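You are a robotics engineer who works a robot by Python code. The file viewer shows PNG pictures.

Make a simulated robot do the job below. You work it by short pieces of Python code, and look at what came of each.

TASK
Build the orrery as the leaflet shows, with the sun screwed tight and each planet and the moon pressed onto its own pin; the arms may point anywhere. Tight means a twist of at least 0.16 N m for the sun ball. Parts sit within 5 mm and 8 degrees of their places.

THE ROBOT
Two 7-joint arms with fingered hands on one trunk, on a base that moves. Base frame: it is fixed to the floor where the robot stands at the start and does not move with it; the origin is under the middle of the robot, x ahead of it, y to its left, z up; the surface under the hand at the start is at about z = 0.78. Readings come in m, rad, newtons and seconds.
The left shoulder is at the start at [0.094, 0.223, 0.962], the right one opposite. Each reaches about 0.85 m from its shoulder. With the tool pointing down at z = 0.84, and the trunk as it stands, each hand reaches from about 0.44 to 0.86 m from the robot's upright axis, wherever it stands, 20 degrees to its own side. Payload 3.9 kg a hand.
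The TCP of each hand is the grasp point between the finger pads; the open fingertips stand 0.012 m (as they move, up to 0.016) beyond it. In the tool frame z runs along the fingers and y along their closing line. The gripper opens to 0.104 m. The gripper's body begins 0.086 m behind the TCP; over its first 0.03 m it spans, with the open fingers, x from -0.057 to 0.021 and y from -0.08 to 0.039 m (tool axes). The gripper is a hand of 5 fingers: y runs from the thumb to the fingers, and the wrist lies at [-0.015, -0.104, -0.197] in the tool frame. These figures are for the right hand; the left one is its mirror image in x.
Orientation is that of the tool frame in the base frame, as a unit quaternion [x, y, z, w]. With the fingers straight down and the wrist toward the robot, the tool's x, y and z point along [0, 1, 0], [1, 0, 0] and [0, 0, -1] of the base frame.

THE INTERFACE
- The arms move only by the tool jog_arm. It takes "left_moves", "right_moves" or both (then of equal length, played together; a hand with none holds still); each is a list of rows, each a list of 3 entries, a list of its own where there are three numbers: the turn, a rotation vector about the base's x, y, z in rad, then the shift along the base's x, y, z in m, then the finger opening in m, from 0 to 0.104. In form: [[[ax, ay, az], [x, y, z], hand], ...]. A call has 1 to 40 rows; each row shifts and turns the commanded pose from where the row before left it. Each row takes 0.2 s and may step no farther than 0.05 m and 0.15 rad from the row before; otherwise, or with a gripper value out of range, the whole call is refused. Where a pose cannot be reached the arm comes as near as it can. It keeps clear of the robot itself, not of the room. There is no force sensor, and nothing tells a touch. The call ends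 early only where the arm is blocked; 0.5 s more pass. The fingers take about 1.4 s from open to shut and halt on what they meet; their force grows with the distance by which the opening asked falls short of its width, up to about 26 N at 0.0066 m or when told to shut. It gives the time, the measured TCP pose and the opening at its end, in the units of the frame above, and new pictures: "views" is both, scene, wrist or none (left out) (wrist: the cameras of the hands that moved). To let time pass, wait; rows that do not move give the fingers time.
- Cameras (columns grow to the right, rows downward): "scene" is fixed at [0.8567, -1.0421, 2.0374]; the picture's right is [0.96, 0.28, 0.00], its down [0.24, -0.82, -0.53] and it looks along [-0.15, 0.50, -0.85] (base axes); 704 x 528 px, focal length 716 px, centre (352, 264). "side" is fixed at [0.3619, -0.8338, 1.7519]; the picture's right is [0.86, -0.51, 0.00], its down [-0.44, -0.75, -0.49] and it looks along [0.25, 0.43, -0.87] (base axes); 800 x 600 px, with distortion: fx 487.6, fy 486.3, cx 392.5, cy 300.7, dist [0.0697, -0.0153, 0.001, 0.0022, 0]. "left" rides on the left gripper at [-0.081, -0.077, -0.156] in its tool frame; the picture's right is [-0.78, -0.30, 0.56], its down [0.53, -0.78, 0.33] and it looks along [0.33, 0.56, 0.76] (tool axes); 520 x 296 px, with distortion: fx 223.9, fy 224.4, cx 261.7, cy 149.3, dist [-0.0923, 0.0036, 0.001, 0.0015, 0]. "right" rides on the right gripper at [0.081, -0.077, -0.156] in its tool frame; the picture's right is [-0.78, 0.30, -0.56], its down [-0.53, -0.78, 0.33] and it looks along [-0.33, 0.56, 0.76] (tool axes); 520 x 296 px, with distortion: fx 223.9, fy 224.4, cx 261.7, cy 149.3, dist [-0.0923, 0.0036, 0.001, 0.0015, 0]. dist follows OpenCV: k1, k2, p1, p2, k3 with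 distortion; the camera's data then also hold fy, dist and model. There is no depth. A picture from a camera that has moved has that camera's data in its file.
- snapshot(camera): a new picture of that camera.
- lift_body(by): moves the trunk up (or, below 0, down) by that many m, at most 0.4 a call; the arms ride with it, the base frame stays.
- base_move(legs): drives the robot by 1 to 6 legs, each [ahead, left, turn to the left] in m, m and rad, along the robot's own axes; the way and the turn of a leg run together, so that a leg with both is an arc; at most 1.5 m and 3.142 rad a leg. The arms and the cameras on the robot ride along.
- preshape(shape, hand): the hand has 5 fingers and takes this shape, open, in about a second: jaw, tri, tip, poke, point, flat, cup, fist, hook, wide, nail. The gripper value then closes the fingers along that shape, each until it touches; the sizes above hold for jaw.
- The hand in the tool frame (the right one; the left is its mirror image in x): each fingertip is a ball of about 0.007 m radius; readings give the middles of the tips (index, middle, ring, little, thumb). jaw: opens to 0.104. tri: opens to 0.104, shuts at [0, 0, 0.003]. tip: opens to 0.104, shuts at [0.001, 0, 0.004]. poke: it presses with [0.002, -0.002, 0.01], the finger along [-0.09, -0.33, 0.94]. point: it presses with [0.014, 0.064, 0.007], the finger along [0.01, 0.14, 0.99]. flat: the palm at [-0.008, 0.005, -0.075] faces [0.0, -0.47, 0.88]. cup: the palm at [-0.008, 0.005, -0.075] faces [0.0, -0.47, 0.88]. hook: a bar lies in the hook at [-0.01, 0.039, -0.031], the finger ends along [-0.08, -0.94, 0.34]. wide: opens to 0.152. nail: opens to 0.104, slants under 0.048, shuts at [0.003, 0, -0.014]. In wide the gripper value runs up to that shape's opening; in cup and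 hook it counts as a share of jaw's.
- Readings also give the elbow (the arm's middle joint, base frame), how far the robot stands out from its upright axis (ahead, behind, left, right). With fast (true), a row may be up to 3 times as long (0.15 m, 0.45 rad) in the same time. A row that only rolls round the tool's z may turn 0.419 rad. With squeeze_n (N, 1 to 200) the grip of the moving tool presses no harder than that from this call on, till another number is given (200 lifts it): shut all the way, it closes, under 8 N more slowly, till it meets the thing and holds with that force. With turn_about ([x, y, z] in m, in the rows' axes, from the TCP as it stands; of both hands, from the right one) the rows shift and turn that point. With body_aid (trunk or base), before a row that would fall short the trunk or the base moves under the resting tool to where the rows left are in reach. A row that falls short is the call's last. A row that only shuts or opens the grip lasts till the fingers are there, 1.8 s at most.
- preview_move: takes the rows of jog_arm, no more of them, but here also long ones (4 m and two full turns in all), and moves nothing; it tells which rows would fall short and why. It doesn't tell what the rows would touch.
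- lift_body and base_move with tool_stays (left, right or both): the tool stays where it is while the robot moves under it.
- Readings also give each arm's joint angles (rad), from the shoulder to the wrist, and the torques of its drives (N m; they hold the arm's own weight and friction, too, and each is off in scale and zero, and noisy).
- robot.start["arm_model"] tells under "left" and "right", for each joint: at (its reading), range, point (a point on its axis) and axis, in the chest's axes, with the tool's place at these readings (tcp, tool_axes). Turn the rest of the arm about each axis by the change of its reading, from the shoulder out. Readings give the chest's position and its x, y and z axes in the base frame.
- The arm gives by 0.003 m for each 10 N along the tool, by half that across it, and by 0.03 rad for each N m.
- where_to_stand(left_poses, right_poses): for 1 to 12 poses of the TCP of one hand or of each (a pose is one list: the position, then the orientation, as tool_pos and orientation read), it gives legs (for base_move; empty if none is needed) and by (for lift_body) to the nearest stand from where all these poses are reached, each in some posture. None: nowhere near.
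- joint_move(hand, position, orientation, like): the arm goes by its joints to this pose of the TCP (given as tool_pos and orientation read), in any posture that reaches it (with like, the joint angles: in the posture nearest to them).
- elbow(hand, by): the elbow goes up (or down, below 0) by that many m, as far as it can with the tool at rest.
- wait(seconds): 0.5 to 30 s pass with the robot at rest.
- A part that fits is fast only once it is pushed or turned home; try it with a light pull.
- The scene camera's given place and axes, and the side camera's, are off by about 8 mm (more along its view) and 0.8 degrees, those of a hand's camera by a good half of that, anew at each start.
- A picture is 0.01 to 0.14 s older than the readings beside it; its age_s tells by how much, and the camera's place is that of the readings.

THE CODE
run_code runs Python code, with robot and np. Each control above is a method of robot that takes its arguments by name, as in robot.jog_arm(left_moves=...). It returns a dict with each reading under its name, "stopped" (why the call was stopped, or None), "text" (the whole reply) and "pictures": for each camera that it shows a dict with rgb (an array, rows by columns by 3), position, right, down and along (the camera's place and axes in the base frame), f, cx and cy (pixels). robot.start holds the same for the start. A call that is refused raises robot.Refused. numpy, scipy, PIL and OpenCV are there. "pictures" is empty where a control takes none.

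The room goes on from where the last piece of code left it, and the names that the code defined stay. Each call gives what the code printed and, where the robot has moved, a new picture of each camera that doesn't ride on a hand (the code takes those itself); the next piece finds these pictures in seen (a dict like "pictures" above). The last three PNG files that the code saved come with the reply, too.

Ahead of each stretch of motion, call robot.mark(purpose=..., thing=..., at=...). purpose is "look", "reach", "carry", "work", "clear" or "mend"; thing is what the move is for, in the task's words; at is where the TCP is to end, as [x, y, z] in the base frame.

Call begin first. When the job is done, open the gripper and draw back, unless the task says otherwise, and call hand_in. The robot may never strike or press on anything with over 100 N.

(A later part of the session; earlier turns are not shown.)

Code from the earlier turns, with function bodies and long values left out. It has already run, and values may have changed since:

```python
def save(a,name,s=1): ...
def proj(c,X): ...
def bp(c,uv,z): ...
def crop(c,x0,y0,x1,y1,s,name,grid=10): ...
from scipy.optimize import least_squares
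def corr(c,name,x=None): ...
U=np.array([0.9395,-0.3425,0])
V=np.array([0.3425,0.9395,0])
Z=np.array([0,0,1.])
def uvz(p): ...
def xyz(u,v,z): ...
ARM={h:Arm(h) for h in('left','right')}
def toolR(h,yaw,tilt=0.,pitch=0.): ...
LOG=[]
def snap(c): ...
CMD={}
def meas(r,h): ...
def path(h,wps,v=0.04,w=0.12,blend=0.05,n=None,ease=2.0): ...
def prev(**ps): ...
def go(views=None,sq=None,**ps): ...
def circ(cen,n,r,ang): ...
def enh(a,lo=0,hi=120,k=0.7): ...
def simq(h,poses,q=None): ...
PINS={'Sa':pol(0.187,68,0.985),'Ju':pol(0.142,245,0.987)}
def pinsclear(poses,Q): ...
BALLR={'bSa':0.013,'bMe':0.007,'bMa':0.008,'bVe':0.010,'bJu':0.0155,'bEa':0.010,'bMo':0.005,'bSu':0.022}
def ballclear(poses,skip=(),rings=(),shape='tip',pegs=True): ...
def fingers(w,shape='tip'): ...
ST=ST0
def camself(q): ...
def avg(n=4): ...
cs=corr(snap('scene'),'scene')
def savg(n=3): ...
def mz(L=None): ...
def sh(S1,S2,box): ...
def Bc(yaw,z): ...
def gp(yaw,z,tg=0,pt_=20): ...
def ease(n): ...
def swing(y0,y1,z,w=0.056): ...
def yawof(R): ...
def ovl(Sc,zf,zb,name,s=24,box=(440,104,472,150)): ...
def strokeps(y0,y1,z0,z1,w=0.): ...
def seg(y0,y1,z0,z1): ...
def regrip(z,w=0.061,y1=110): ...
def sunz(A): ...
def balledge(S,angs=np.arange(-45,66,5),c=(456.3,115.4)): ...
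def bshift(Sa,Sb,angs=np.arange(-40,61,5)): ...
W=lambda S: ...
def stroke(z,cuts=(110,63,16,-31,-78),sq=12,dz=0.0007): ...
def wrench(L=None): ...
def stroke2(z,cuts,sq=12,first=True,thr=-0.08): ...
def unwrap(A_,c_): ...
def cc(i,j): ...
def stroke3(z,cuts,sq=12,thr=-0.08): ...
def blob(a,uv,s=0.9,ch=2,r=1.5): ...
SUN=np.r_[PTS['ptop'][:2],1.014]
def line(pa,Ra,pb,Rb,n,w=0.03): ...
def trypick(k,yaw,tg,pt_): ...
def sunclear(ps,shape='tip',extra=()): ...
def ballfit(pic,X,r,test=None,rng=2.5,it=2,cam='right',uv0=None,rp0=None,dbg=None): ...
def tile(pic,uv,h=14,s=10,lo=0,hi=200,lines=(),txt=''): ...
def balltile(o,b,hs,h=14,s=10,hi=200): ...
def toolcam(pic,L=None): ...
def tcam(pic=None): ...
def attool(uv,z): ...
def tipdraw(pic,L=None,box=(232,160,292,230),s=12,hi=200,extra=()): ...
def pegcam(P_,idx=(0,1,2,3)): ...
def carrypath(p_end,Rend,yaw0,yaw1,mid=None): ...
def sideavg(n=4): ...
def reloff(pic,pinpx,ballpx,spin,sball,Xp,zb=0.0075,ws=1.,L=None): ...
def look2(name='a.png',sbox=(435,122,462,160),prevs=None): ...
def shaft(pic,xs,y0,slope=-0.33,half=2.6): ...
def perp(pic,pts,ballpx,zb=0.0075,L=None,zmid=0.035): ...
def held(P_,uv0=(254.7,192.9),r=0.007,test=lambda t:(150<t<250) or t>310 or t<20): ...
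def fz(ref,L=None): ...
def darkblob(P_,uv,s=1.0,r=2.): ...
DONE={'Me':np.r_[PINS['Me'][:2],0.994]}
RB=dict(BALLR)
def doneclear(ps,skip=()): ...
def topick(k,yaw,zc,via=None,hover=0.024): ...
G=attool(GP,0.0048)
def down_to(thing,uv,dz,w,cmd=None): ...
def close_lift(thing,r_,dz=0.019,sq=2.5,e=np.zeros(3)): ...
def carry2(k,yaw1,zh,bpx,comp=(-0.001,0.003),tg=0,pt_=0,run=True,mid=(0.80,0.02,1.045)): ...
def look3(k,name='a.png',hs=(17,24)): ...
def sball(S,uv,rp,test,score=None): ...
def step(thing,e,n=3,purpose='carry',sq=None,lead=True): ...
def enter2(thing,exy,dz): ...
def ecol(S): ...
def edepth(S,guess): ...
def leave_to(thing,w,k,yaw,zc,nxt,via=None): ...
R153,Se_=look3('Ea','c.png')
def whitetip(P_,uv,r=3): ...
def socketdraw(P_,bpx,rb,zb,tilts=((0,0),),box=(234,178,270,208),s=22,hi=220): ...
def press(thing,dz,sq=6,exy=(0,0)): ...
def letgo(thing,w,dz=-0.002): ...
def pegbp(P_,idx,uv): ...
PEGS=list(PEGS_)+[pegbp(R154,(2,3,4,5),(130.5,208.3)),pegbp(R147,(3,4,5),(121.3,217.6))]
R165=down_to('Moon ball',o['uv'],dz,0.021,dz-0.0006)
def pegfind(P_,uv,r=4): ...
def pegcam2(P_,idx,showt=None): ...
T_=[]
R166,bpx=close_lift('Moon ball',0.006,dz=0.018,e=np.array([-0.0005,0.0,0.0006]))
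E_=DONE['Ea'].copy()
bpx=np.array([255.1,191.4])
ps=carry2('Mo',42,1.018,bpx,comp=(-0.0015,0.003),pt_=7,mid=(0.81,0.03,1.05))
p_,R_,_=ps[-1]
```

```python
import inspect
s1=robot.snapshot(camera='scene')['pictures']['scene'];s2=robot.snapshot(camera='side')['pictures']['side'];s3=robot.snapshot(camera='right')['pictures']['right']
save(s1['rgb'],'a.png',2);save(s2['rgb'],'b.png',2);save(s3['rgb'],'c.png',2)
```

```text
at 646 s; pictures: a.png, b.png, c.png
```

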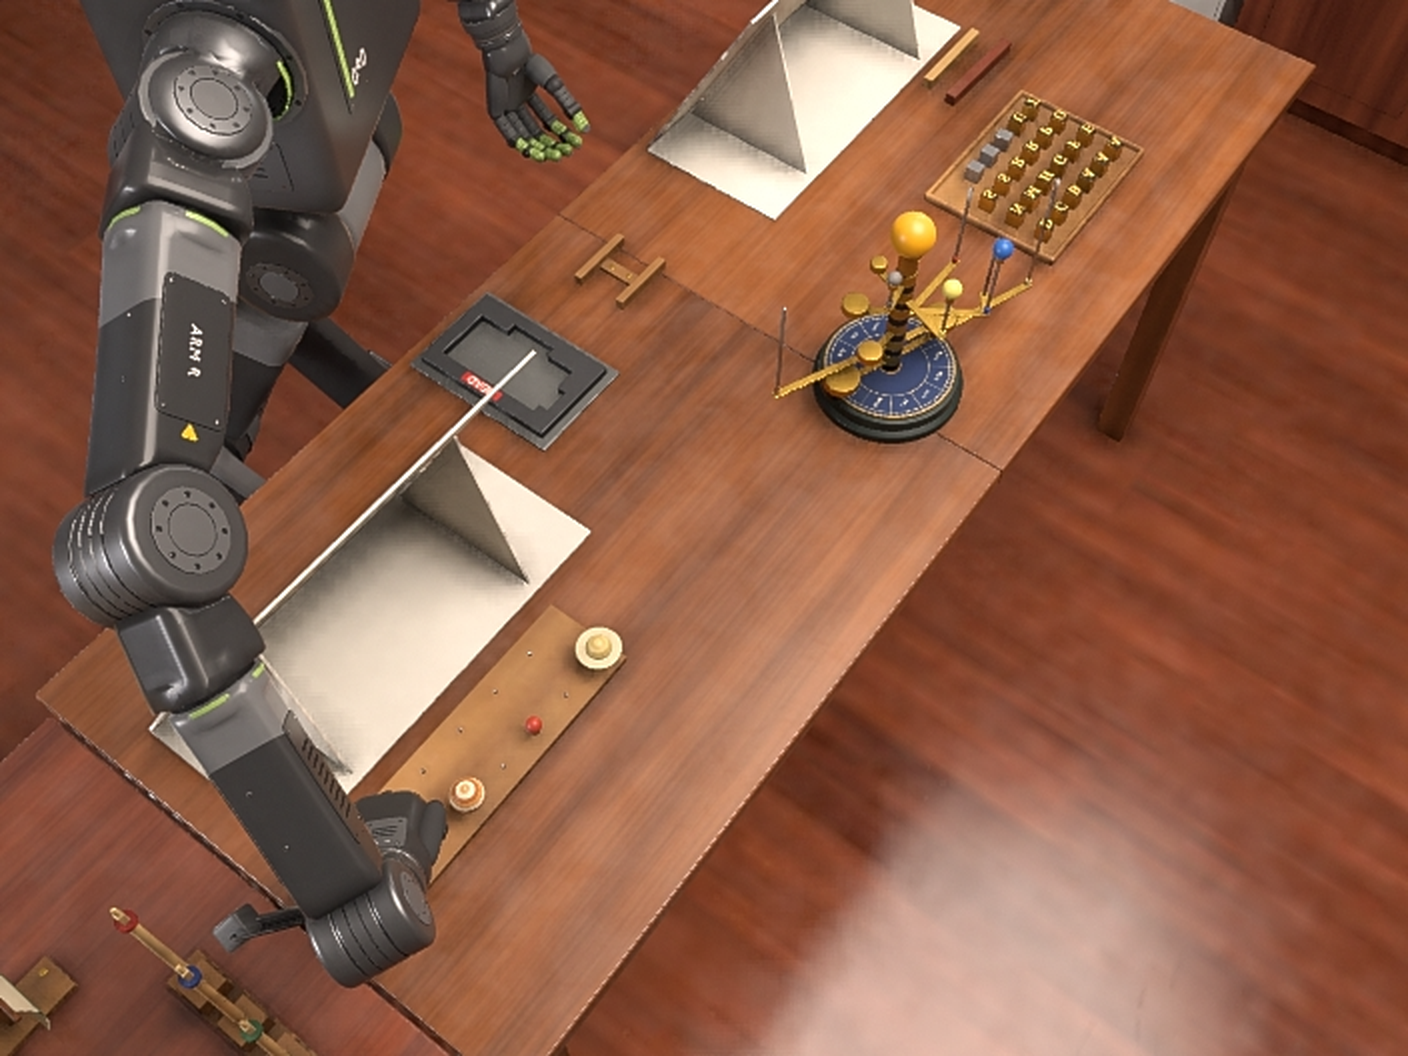

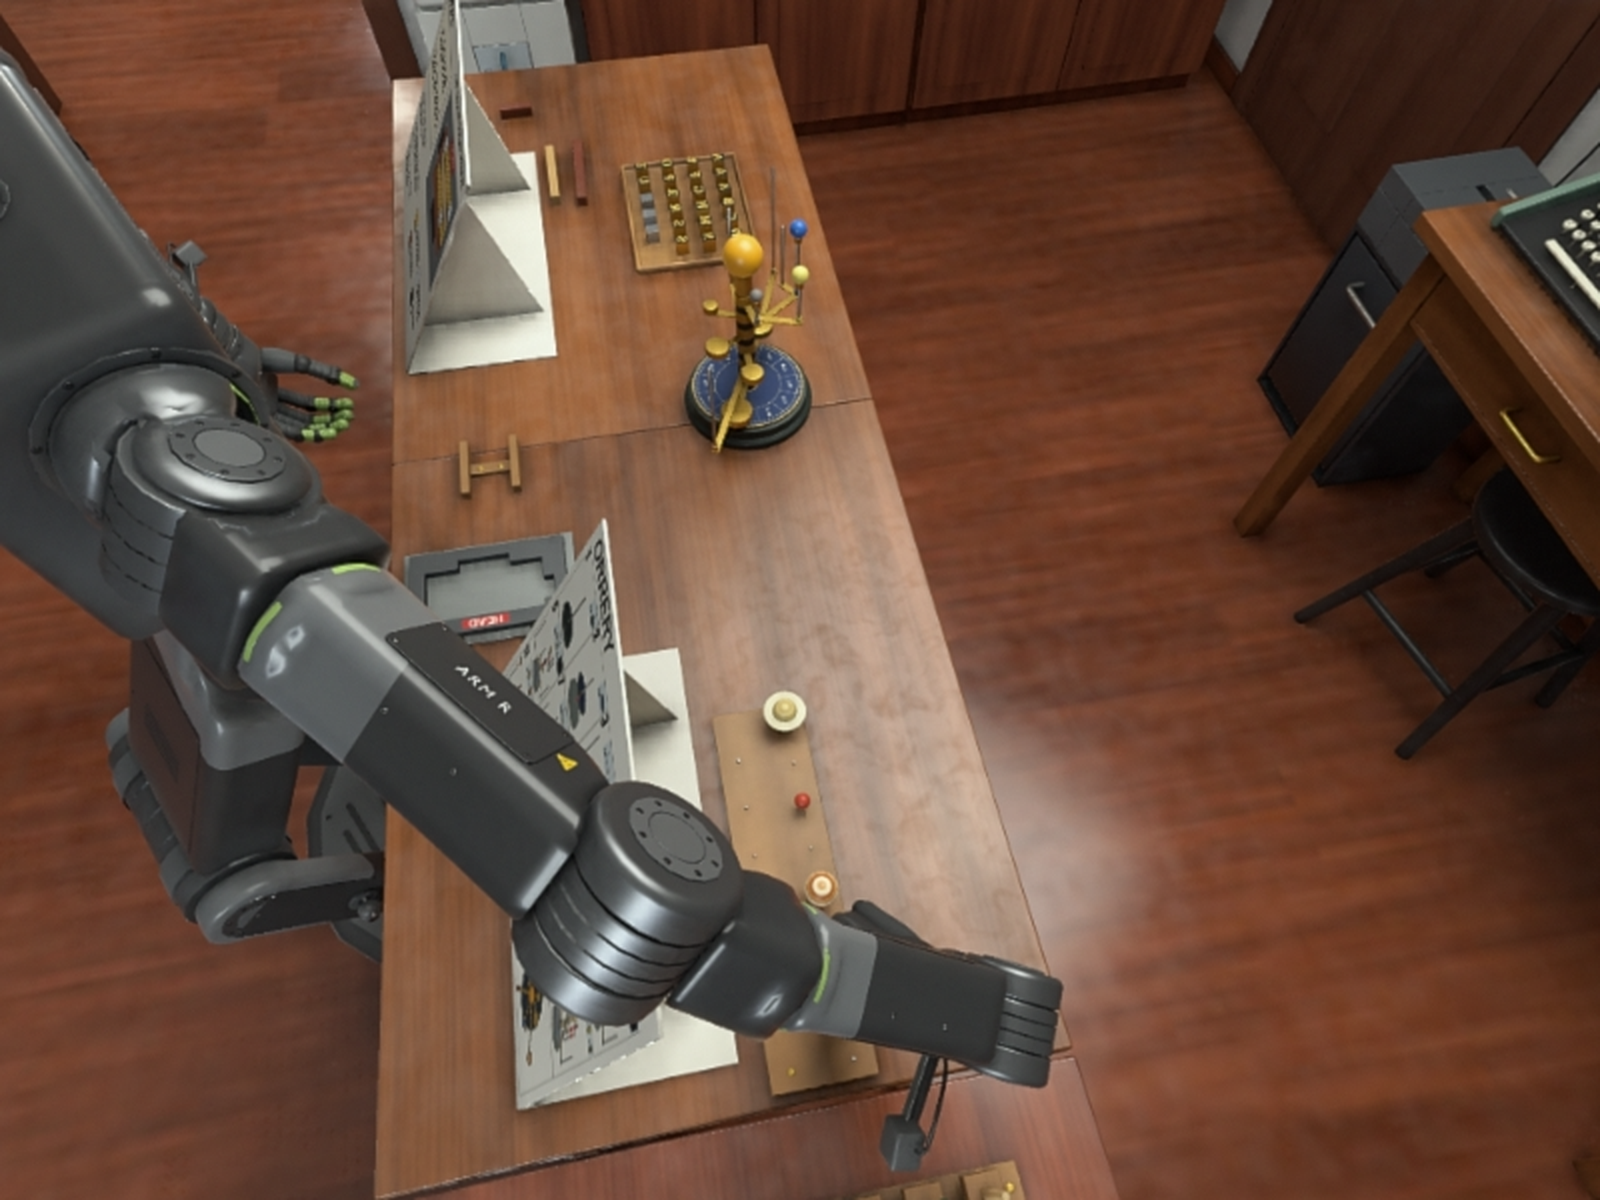

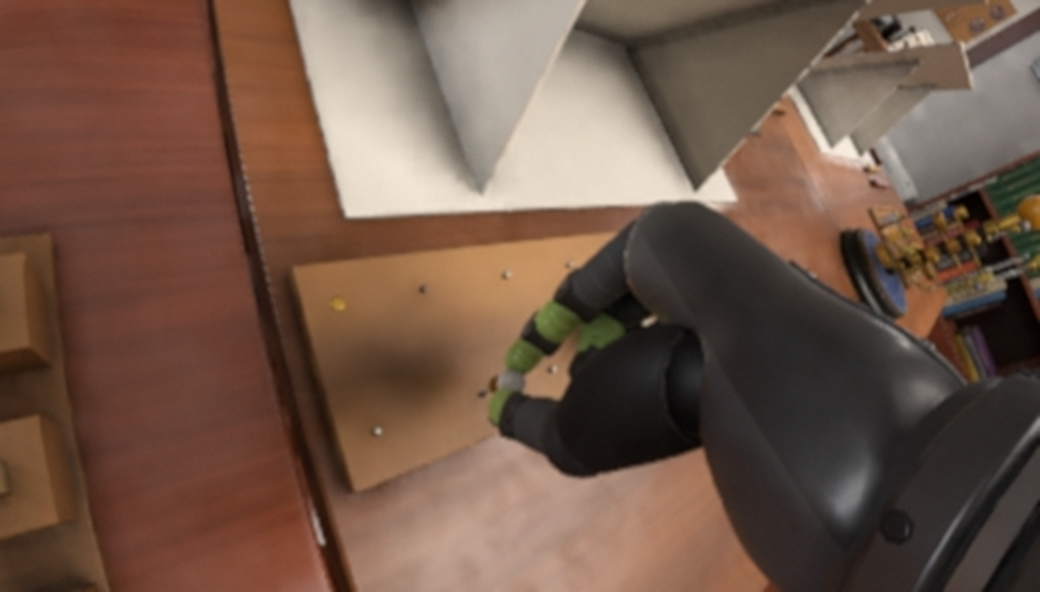

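```python
def heldclear(ps,b,r,ring=0):
    out=[]
    for p,R,w in ps:
        c=p+R@b;pts=[(c,r),(c-[0,0,r+.004],.0055)]
        if ring: pts+=[(x,.001) for x in circ(c,Z,ring,np.linspace(0,6.28,16))]
        O=[(SUN,.021)]+[(X,RB['b'+k]) for k,X in DONE.items()]
        out.append(min(np.linalg.norm(x-X)-rr-r2 for x,rr in pts for X,r2 in O))
    return np.array(out)
def carry3(k,yaw1,zh,bpx,comp=(-0.001,0.003),tg=0,pt_=0,mid=(0.80,0.02,1.045),up=0.042,zb=0.0048):
    p0,R0,_=CMD['right'];yaw0=yawof(R0)%360;Rg=toolR('right',yaw1,tg,pt_);b=attool(bpx,zb)
    pe=np.r_[(PINS[k]-Rg@b)[:2],zh]-xyz(*comp,0);f=lambda a,t=0:toolR('right',yaw0+(yaw1-yaw0)*a,t,0)
    wp=[(p0+[0,0,.03],None,None),(xyz(0.76,min(p0@V+0.13,-0.12),0.92),f(.2),None),(xyz(*mid),f(.7),None),(pe+[0,0,up],Rg,None),(pe,None,None)]
    ps=path('right',wp,v=0.038,w=0.115,blend=0.04,ease=3);Q,cl=simq('right',ps)
    print(len(ps),'cl',cl.min().round(3),'q6',np.abs(Q[:,5]).min().round(2),'cam',min(camself(q) for q in Q).round(3),Q[-1].round(2),'pins',pinsclear(ps,Q).min().round(3),'done',doneclear(ps).min().round(3),ballclear(ps),'jm',np.minimum(Q-ARM['right'].rng[:,0],ARM['right'].rng[:,1]-Q).min().round(2))
    print('held',heldclear(ps,b,RB['b'+k])[-12:].round(3))
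    return ps
ps=carry3('Mo',42,1.021,bpx,comp=(-0.0015,0.003),pt_=7,mid=(0.81,0.03,1.055),up=0.04)
print(np.array([uvz(p[0]) for p in ps]).round(3));prev(right=ps)
```

```text
27 cl 0.081 q6 0.82 cam 0.08 [ 1.56 -0.08 -1.77  0.64  1.46 -0.99  0.56] pins 0.026 done 0.017 (0.0467, 'peg', 0, 0) jm 0.26
held [0.206 0.175 0.145 0.117 0.087 0.057 0.036 0.036 0.037 0.027 0.014 0.006]
[[ 0.71  -0.534  0.839]
 [ 0.712 -0.529  0.854]
 [ 0.724 -0.498  0.875]
 [ 0.736 -0.467  0.89 ]
 [ 0.748 -0.435  0.905]
 [ 0.758 -0.403  0.919]
 [ 0.764 -0.37   0.931]
 [ 0.768 -0.335  0.941]
 [ 0.772 -0.301  0.952]
 [ 0.776 -0.266  0.963]
 [ 0.78  -0.231  0.974]
 [ 0.784 -0.197  0.984]
 [ 0.788 -0.162  0.995]
 [ 0.792 -0.127  1.006]
 [ 0.796 -0.093  1.017]
 [ 0.8   -0.058  1.028]
 [ 0.804 -0.024  1.038]
 [ 0.807  0.011  1.048]
 [ 0.809  0.047  1.054]
 [ 0.809  0.083  1.056]
 [ 0.808  0.119  1.057]
 [ 0.807  0.156  1.058]
 [ 0.806  0.192  1.059]
 [ 0.805  0.231  1.06 ]
 [ 0.805  0.259  1.05 ]
 [ 0.804  0.262  1.033]
 [ 0.804  0.262  1.021]]
every row is in reach
right fingertips at the last pose, as now bent (base frame): [[0.855, -0.023, 1.015], [0.853, -0.035, 1.072], [0.857, -0.051, 1.08], [0.862, -0.062, 1.086], [0.835, -0.032, 1.018]]
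at 646 s; pictures: scene, side
```

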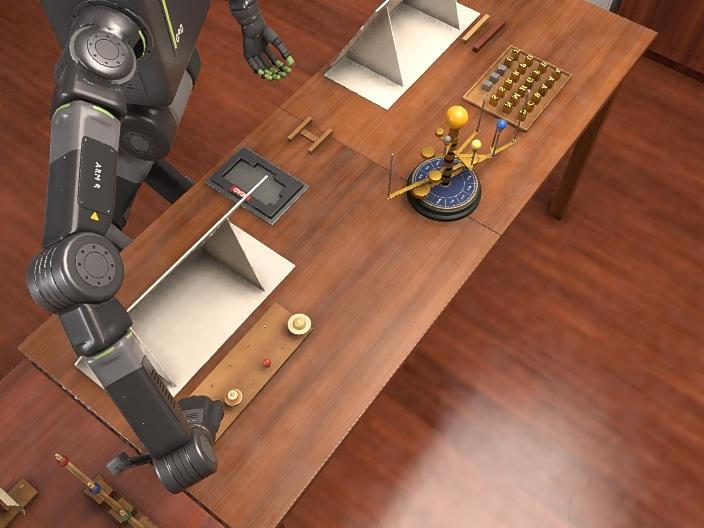

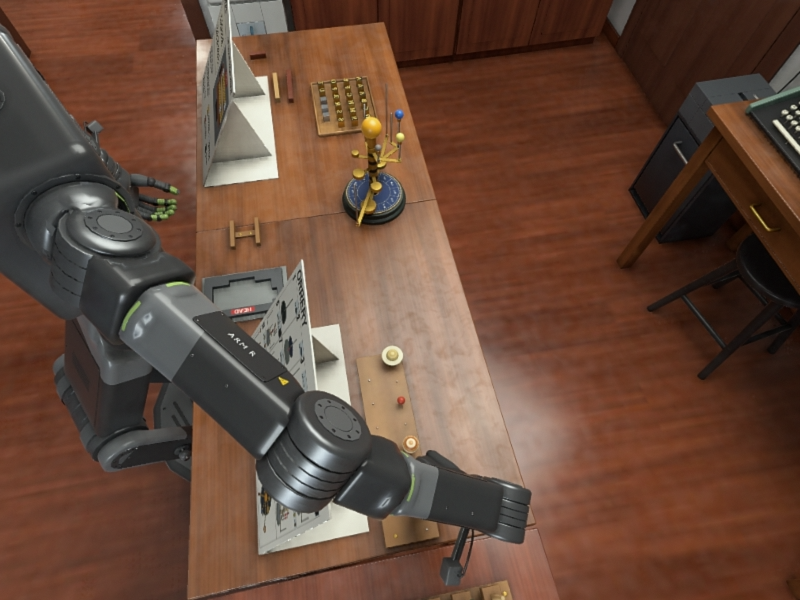

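```python
b=attool(bpx,0.0048)
for yaw in (30,36,42,50,58):
    Rg=toolR('right',yaw,0,7);pe=np.r_[(PINS['Mo']-Rg@b)[:2],0.9867+0.006+0.0048-0.004]
    for w in (0.011,0.02):
        C,r_=fingers(w,'tip');C=pe+C@Rg.T
        ds=np.linalg.norm(C-SUN,axis=1)-r_-.021;de=np.linalg.norm(C-(DONE['Ea']+xyz(.002,-.0008,0)),axis=1)-r_-.0096;dv=np.linalg.norm(C-DONE['Ve'],axis=1)-r_-.0096
        print(yaw,w,'sun',ds.min().round(4),ds.argmin(),'earth',de.min().round(4),de.argmin(),'ve',dv.min().round(3))
```

```text
30 0.011 sun 0.0334 6 earth 0.0096 13 ve 0.052
30 0.02 sun 0.0334 6 earth 0.0096 13 ve 0.052
36 0.011 sun 0.0318 6 earth 0.0097 7 ve 0.055
36 0.02 sun 0.0318 6 earth 0.0097 7 ve 0.055
42 0.011 sun 0.0305 6 earth 0.0096 3 ve 0.058
42 0.02 sun 0.0305 6 earth 0.0099 7 ve 0.058
50 0.011 sun 0.0295 6 earth 0.008 3 ve 0.057
50 0.02 sun 0.0295 6 earth 0.0095 3 ve 0.056
58 0.011 sun 0.0294 6 earth 0.0064 3 ve 0.055
58 0.02 sun 0.0294 6 earth 0.0074 3 ve 0.053
at 646 s; pictures: none, as the robot has not moved
```

```python
robot.mark(purpose='carry',thing='moon',at=ps[-1][0].tolist())
r=go(right=ps,sq=2.5)
P_,S_=look3('Mo');Lm0=LOG[-1];uvb=held(P_,tuple(bpx),0.006)
save(P_['rgb'],'b.png',2)
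c=corr(P_,'right');print('pin px',proj(c,np.r_[PINS['Mo'][:2],0.9867]),proj(c,np.r_[PINS['Mo'][:2],0.95]))
```

```text
right meas-cmd uvz [ 1.3212  0.9089 -1.8   ] mm [ 0.0041  0.0044 -0.009 ]
clock 652.5 stopped None
right uvz [0.8058 0.2627 1.0192] w 0.0059 q [ 1.54 -0.07 -1.7   0.66  1.38 -1.01  0.58] el [ 0.6325 -0.0784  1.259 ] clr 0.159
["right joints allow a turn about the tool's z of: [0.524, -0.524]"]
ball px [255.03 192.1 ] 27 7.24
pin px [[240.175  193.1532]] [[225.5097 196.0106]]
at 652 s; pictures: scene, side, a.png, b.png
```

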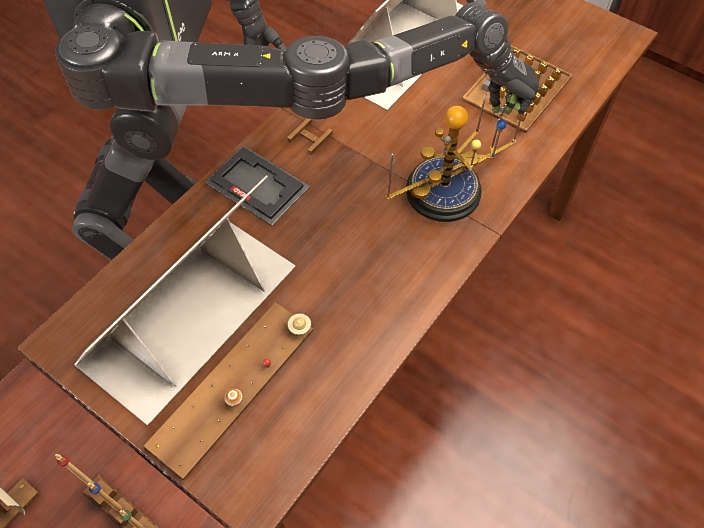

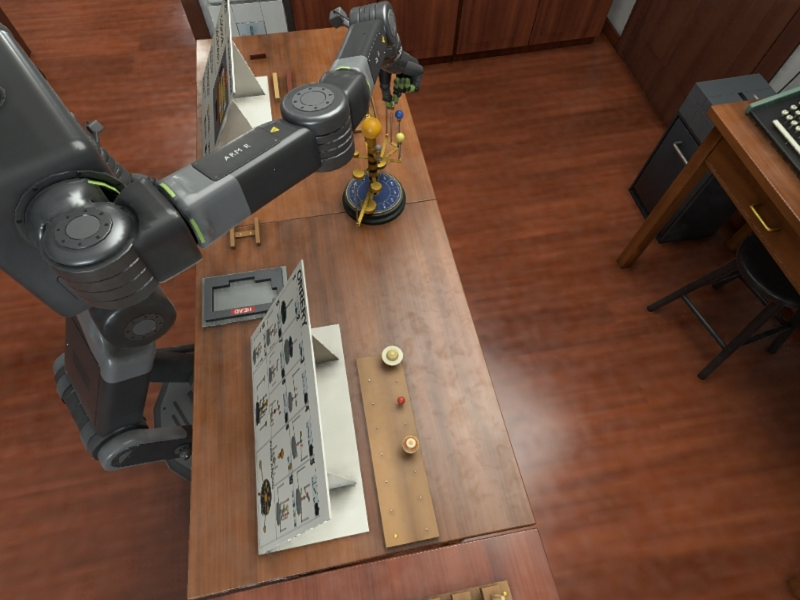

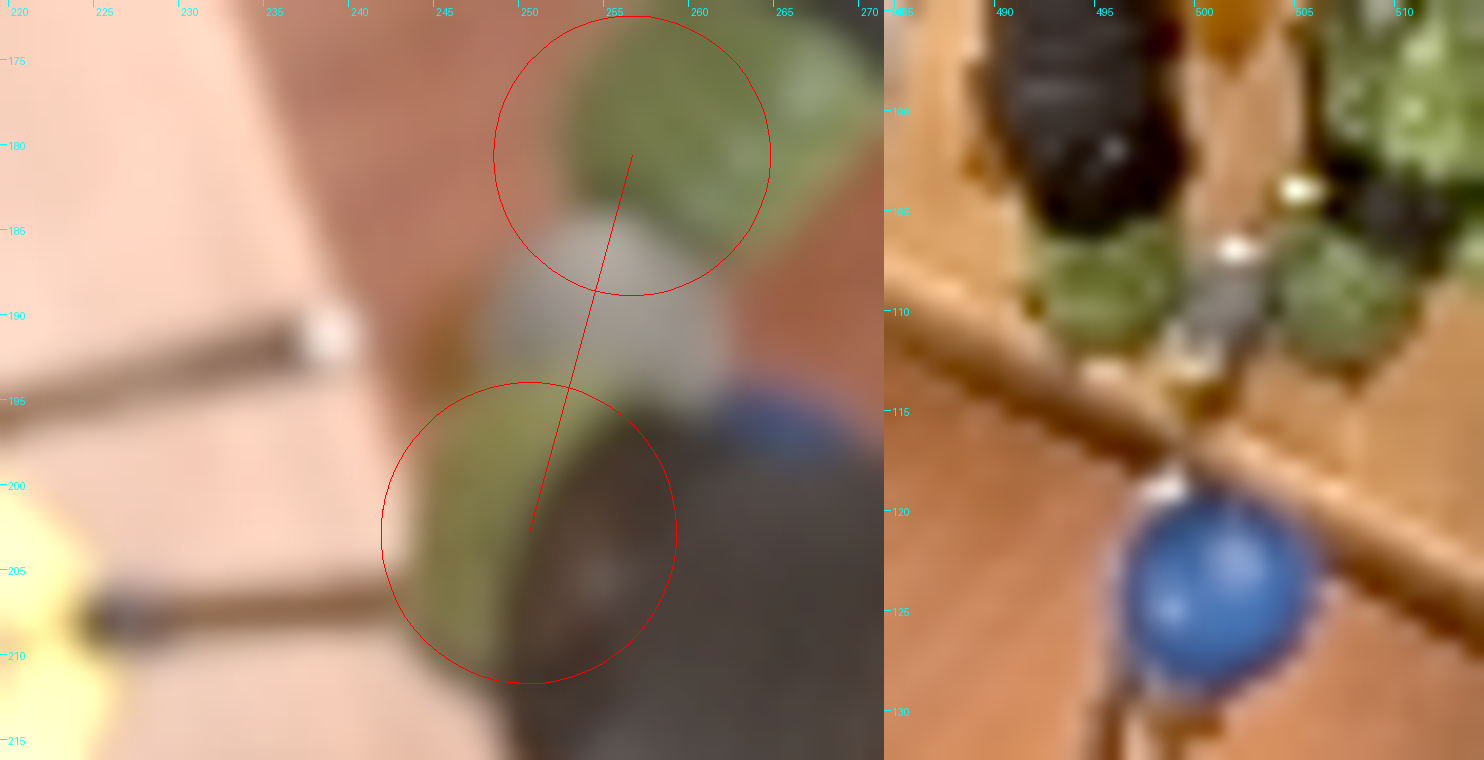

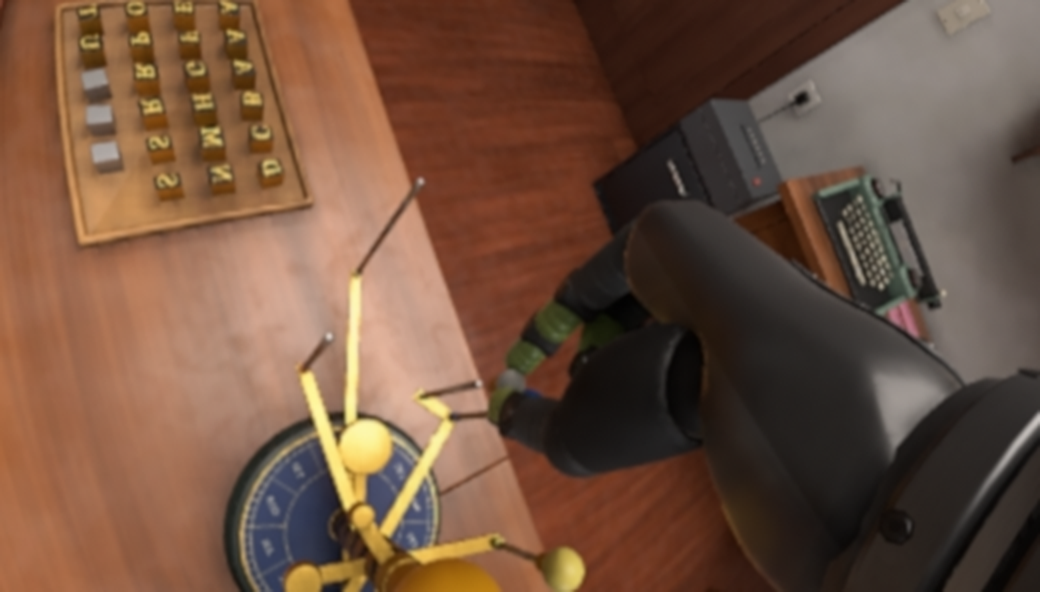

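```python
P_=avg(10);S_=savg(12);Sd=sideavg(12)
uvb=held(P_,tuple(bpx),0.006)
pts=shaft(P_,np.arange(222,235,1.0),195.4,slope=-0.24);print(pts.round(2));pf=np.polyfit(pts[:,0],pts[:,1],1);print(pf,np.polyval(pf,239))
m,n=perp(P_,pts,uvb,zb=0.0048)
print(blob(P_,(239,191)) if 0 else '')
a=P_['rgb'].astype(float);print(a[187:196,234:244,2].round(0))
print(S_[116:122,495:502].mean(2).round(0))
bb=np.array(crop(enh(Sd,10,200),378,90,412,124,22,None,grid=5))
save(np.hstack([socketdraw(P_,uvb,0.006,0.0048,((0,0),(0,7),(0,-7)))[:660],bb[:660]]),'a.png')
```

```text
ball px [255.  192.1] 27 7.27
[[222.   195.34]
 [223.   195.14]
 [224.   194.97]
 [225.   194.76]
 [226.   194.49]
 [227.   194.18]
 [228.   193.92]
 [229.   193.68]
 [230.   193.44]
 [231.   193.23]
 [232.   193.02]
 [233.   192.78]
 [234.   192.54]]
[ -0.2396 248.5953] 191.32431186163905
move uv mm [ 0.5   2.71 -0.  ] dir [0.18 0.98 0.  ]

[[123. 127. 132. 130. 110.  82.  60.  53.  53.  52.]
 [122. 125. 129. 130. 117.  92.  66.  54.  52.  51.]
 [118. 118. 120. 122. 123. 111.  84.  62.  53.  49.]
 [101.  95.  91. 102. 134. 142. 117.  77.  54.  46.]
 [ 75.  66.  59.  85. 140. 163. 139.  89.  55.  43.]
 [ 52.  46.  44.  73. 127. 152. 134.  89.  54.  40.]
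 [ 52.  53.  56.  70. 100. 120. 115.  86.  57.  41.]
 [ 78.  83.  89.  96. 106. 116. 115.  94.  66.  45.]
 [108. 113. 116. 121. 125. 129. 126. 107.  78.  52.]]
[[ 43.  48.  54.  77. 101.  75.  95.]
 [ 50.  39.  36.  43.  70.  87. 117.]
 [ 96.  93.  52.  69. 118.  65.  81.]
 [102.  98. 111. 173. 189.  72.  52.]
 [103.  99. 113. 104.  78.  60.  59.]
 [105. 110.  99.  67.  65.  72.  82.]]
at 652 s; pictures: a.png
```

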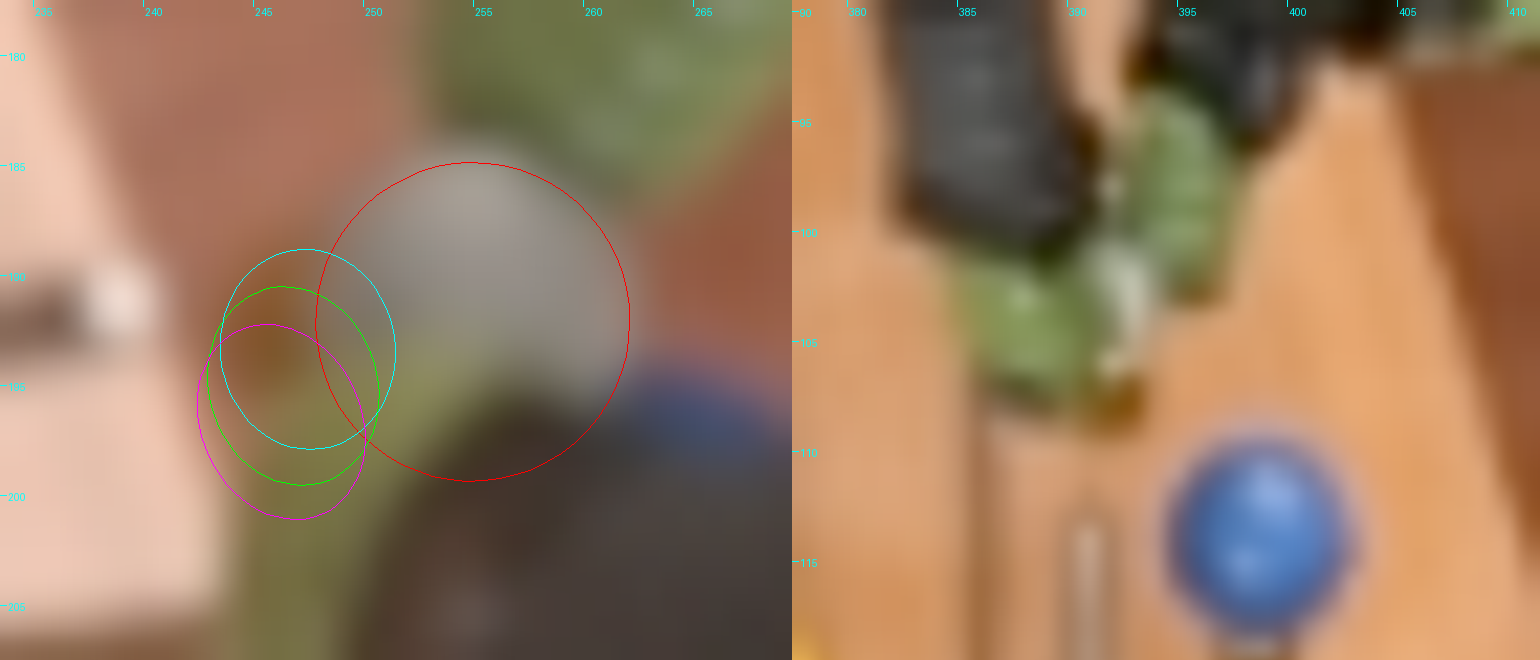

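```python
save(np.array(crop(enh(S_,20,230),490,100,512,124,36,None,grid=2)),'a.png')
Xp=np.r_[PINS['Mo'][:2],0.9867]
for sb in ((501.4,109.9),(501.4,110.3),(501.0,110.0)):
    e=reloff(P_,np.array([238.9,191.3]),uvb,np.array([498.4,119.1]),sb,Xp,zb=0.0048)
# hand camera alone with known height
p,R=meas(ST,'right');b=p+R@attool(uvb,0.0048);print('ball',uvz(b))
c=corr(P_,'right')
print('pin from hand cam',uvz(bp(c,np.array([238.9,191.3]),0.9867)),'ball from hand cam',uvz(bp(c,uvb,b[2])))
# side camera directions
sc=snap('side');print([ (proj(sc,Xp+d*0.001)-proj(sc,Xp)).round(2) for d in (U,V,Z)],[ (proj(cs,Xp+d*0.001)-proj(cs,Xp)).round(2) for d in (U,V,Z)])
```

```text
e uvz mm [ 0.8 -3.2 28.1] res [-0.26  0.41 -0.95  0.18] sd [0.3 0.2 0.5]
e uvz mm [ 1.1 -3.3 27.3] res [-0.24  0.38 -0.89  0.17] sd [0.3 0.2 0.5]
e uvz mm [ 0.7 -3.3 28. ] res [-0.17  0.27 -0.62  0.12] sd [0.3 0.2 0.5]
ball [0.8055 0.2613 1.0145]
pin from hand cam [0.8025 0.2659 0.9867] ball from hand cam [0.803  0.2624 1.0145]
[array([[ 0.43, -0.05]]), array([[-0.08, -0.29]]), array([[ 0.  , -0.37]])] [array([[0.44, 0.23]]), array([[ 0.26, -0.31]]), array([[ 0.09, -0.36]])]
at 652 s; pictures: a.png
```

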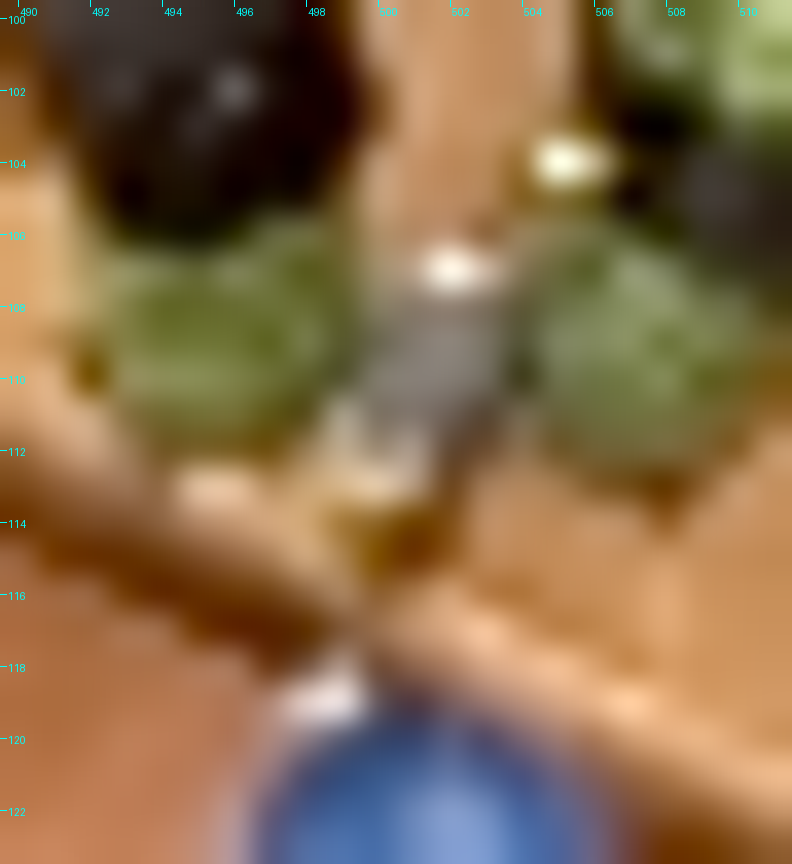

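```python
r=step('moon',(-0.9,3.0,-11.3),n=4)
P_,S_=look3('Mo');Lm1=LOG[-1];P_=avg(10);uvb=held(P_,tuple(uvb),0.006)
Sd=sideavg(12);save(np.hstack([np.array(crop(enh(savg(12),20,230),488,102,512,126,30,None,grid=2)),np.array(crop(enh(Sd,10,200),380,98,404,122,30,None,grid=2))]),'b.png')
```

```text
right meas-cmd uvz [ 2.1058  3.1887 -1.3   ] mm [ 0.0041  0.0044 -0.009 ]
clock 653.6 stopped None
right uvz [0.8056 0.2679 1.0084] w 0.0059 q [ 1.51 -0.09 -1.68  0.62  1.35 -1.    0.57] el [ 0.6291 -0.0735  1.2478] clr 0.154
["right joints allow a turn about the tool's z of: [0.524, -0.524]"]
ball px [255.11 191.79] 27 7.09
at 654 s; pictures: scene, side, a.png, b.png
```

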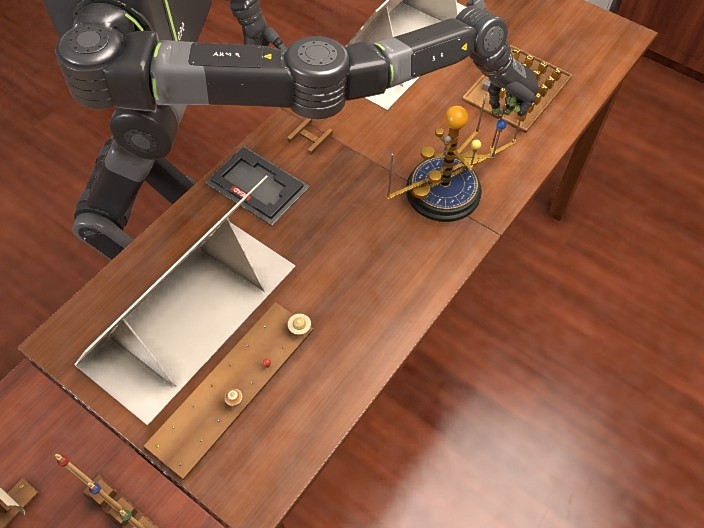

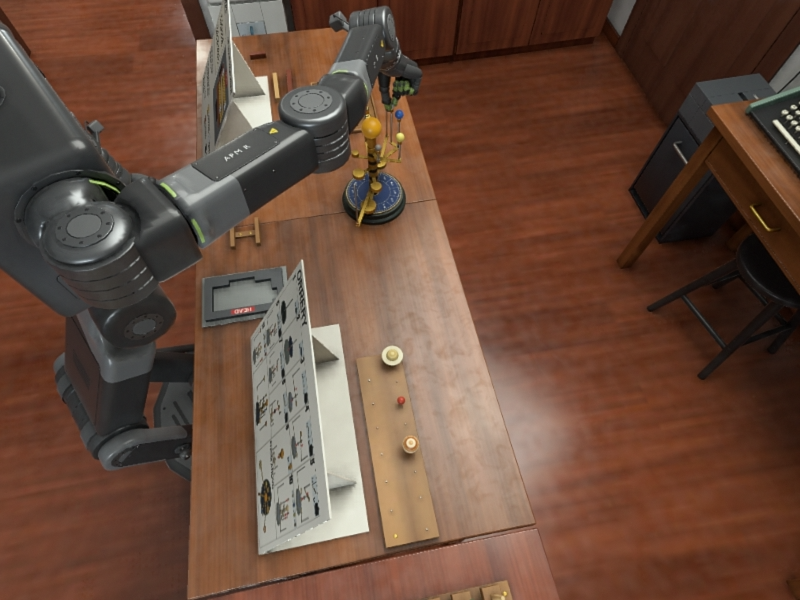

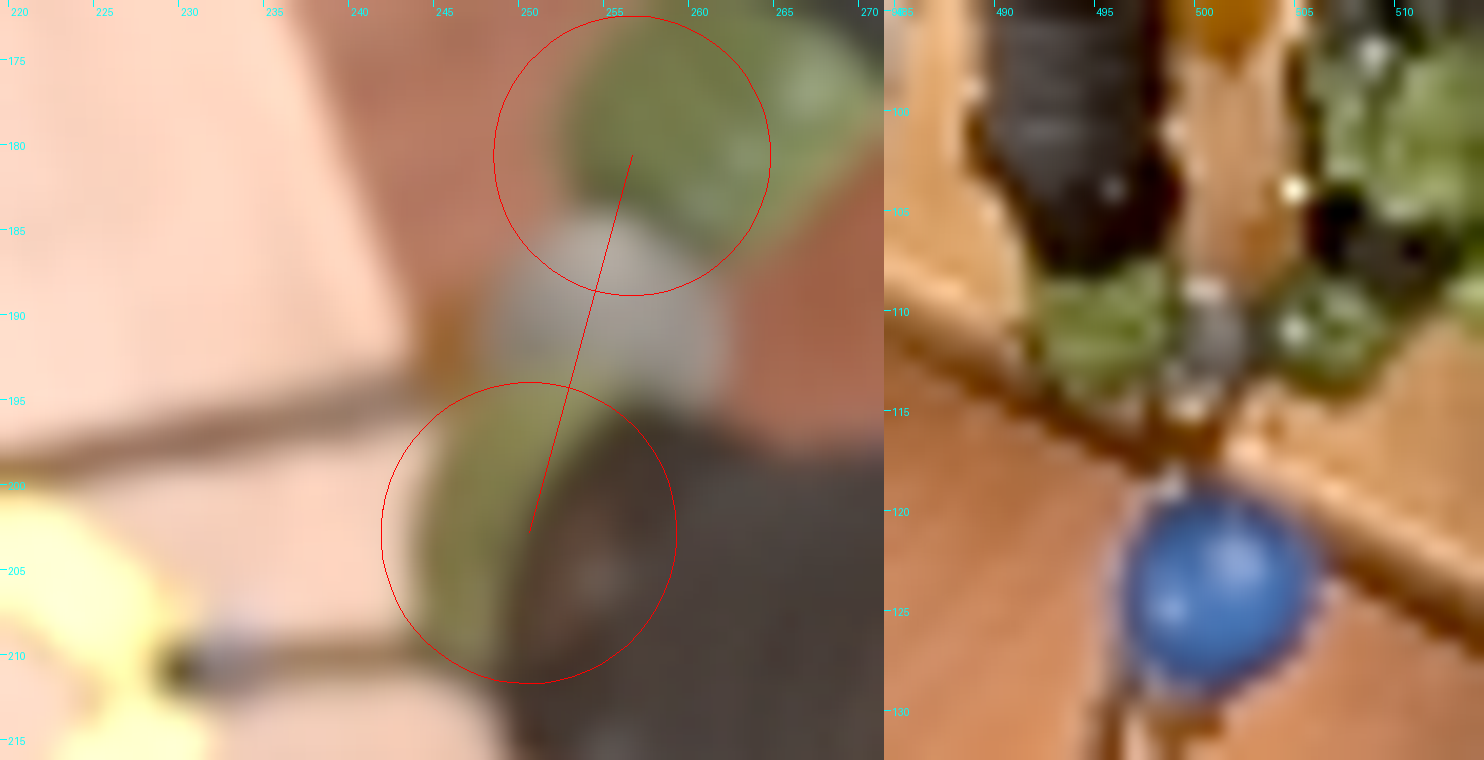

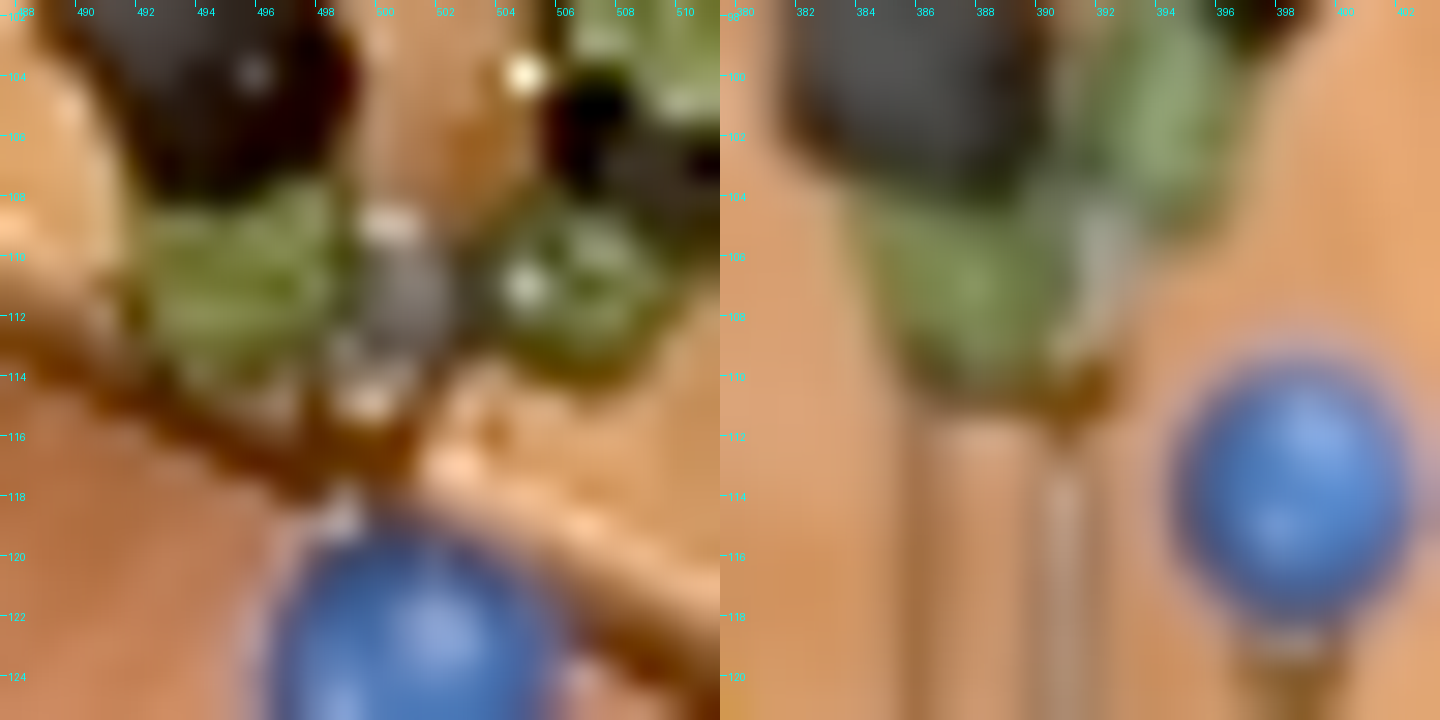

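```python
pts=shaft(P_,np.arange(228,241,1.0),197.8,slope=-0.2);pf=np.polyfit(pts[:,0],pts[:,1],1);print(pts.round(2)[::3],pf)
m,n=perp(P_,pts,uvb,zb=0.0048)
d=np.array([500.7,111.7])-np.array([498.4,119.1])
for ez in (16.5,17):
    A_=np.array([[.44,.26],[.23,-.31]]);print(np.linalg.solve(A_,d-ez*np.array([.09,-.36])))
```

```text
[[228.   197.84]
 [231.   197.31]
 [234.   196.73]
 [237.   196.18]
 [240.   195.59]] [ -0.1856 240.1784]
move uv mm [-0.29 -1.28  0.  ] dir [0.22 0.98 0.  ]
[-0.647   4.2296]
[-0.4796  3.7732]
at 654 s; pictures: none, as the robot has not moved
```

```python
r=enter2('moon',(-0.4,-1.2),12.0);Lm2=LOG[-1];print(fz([Lm0,Lm1]))
P_,S_=look3('Mo');held(P_,tuple(uvb),0.006);print(ST['right_fingertips'][0],ST['right_fingertips'][4])
Sd=sideavg(12);save(np.hstack([np.array(crop(enh(savg(12),20,230),488,102,512,126,30,None,grid=2)),np.array(crop(enh(Sd,10,200),380,98,404,122,30,None,grid=2))]),'b.png')
```

```text
right meas-cmd uvz [0.4917 1.7386 0.2   ] mm [ 0.0041  0.0044 -0.009 ]
clock 655.3 stopped None
right uvz [0.8036 0.2653 0.9979] w 0.0059 q [ 1.49 -0.09 -1.68  0.62  1.34 -0.98  0.58] el [ 0.6289 -0.0747  1.2439] clr 0.149
["right joints allow a turn about the tool's z of: [0.524, -0.524]"]
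[-0.3 -0.3  0.6]
ball px [255.27 191.48] 21 6.92
[0.0014, 0.0094, 0.0044] [0.0006, -0.0115, 0.0029]
at 655 s; pictures: scene, side, a.png, b.png
```

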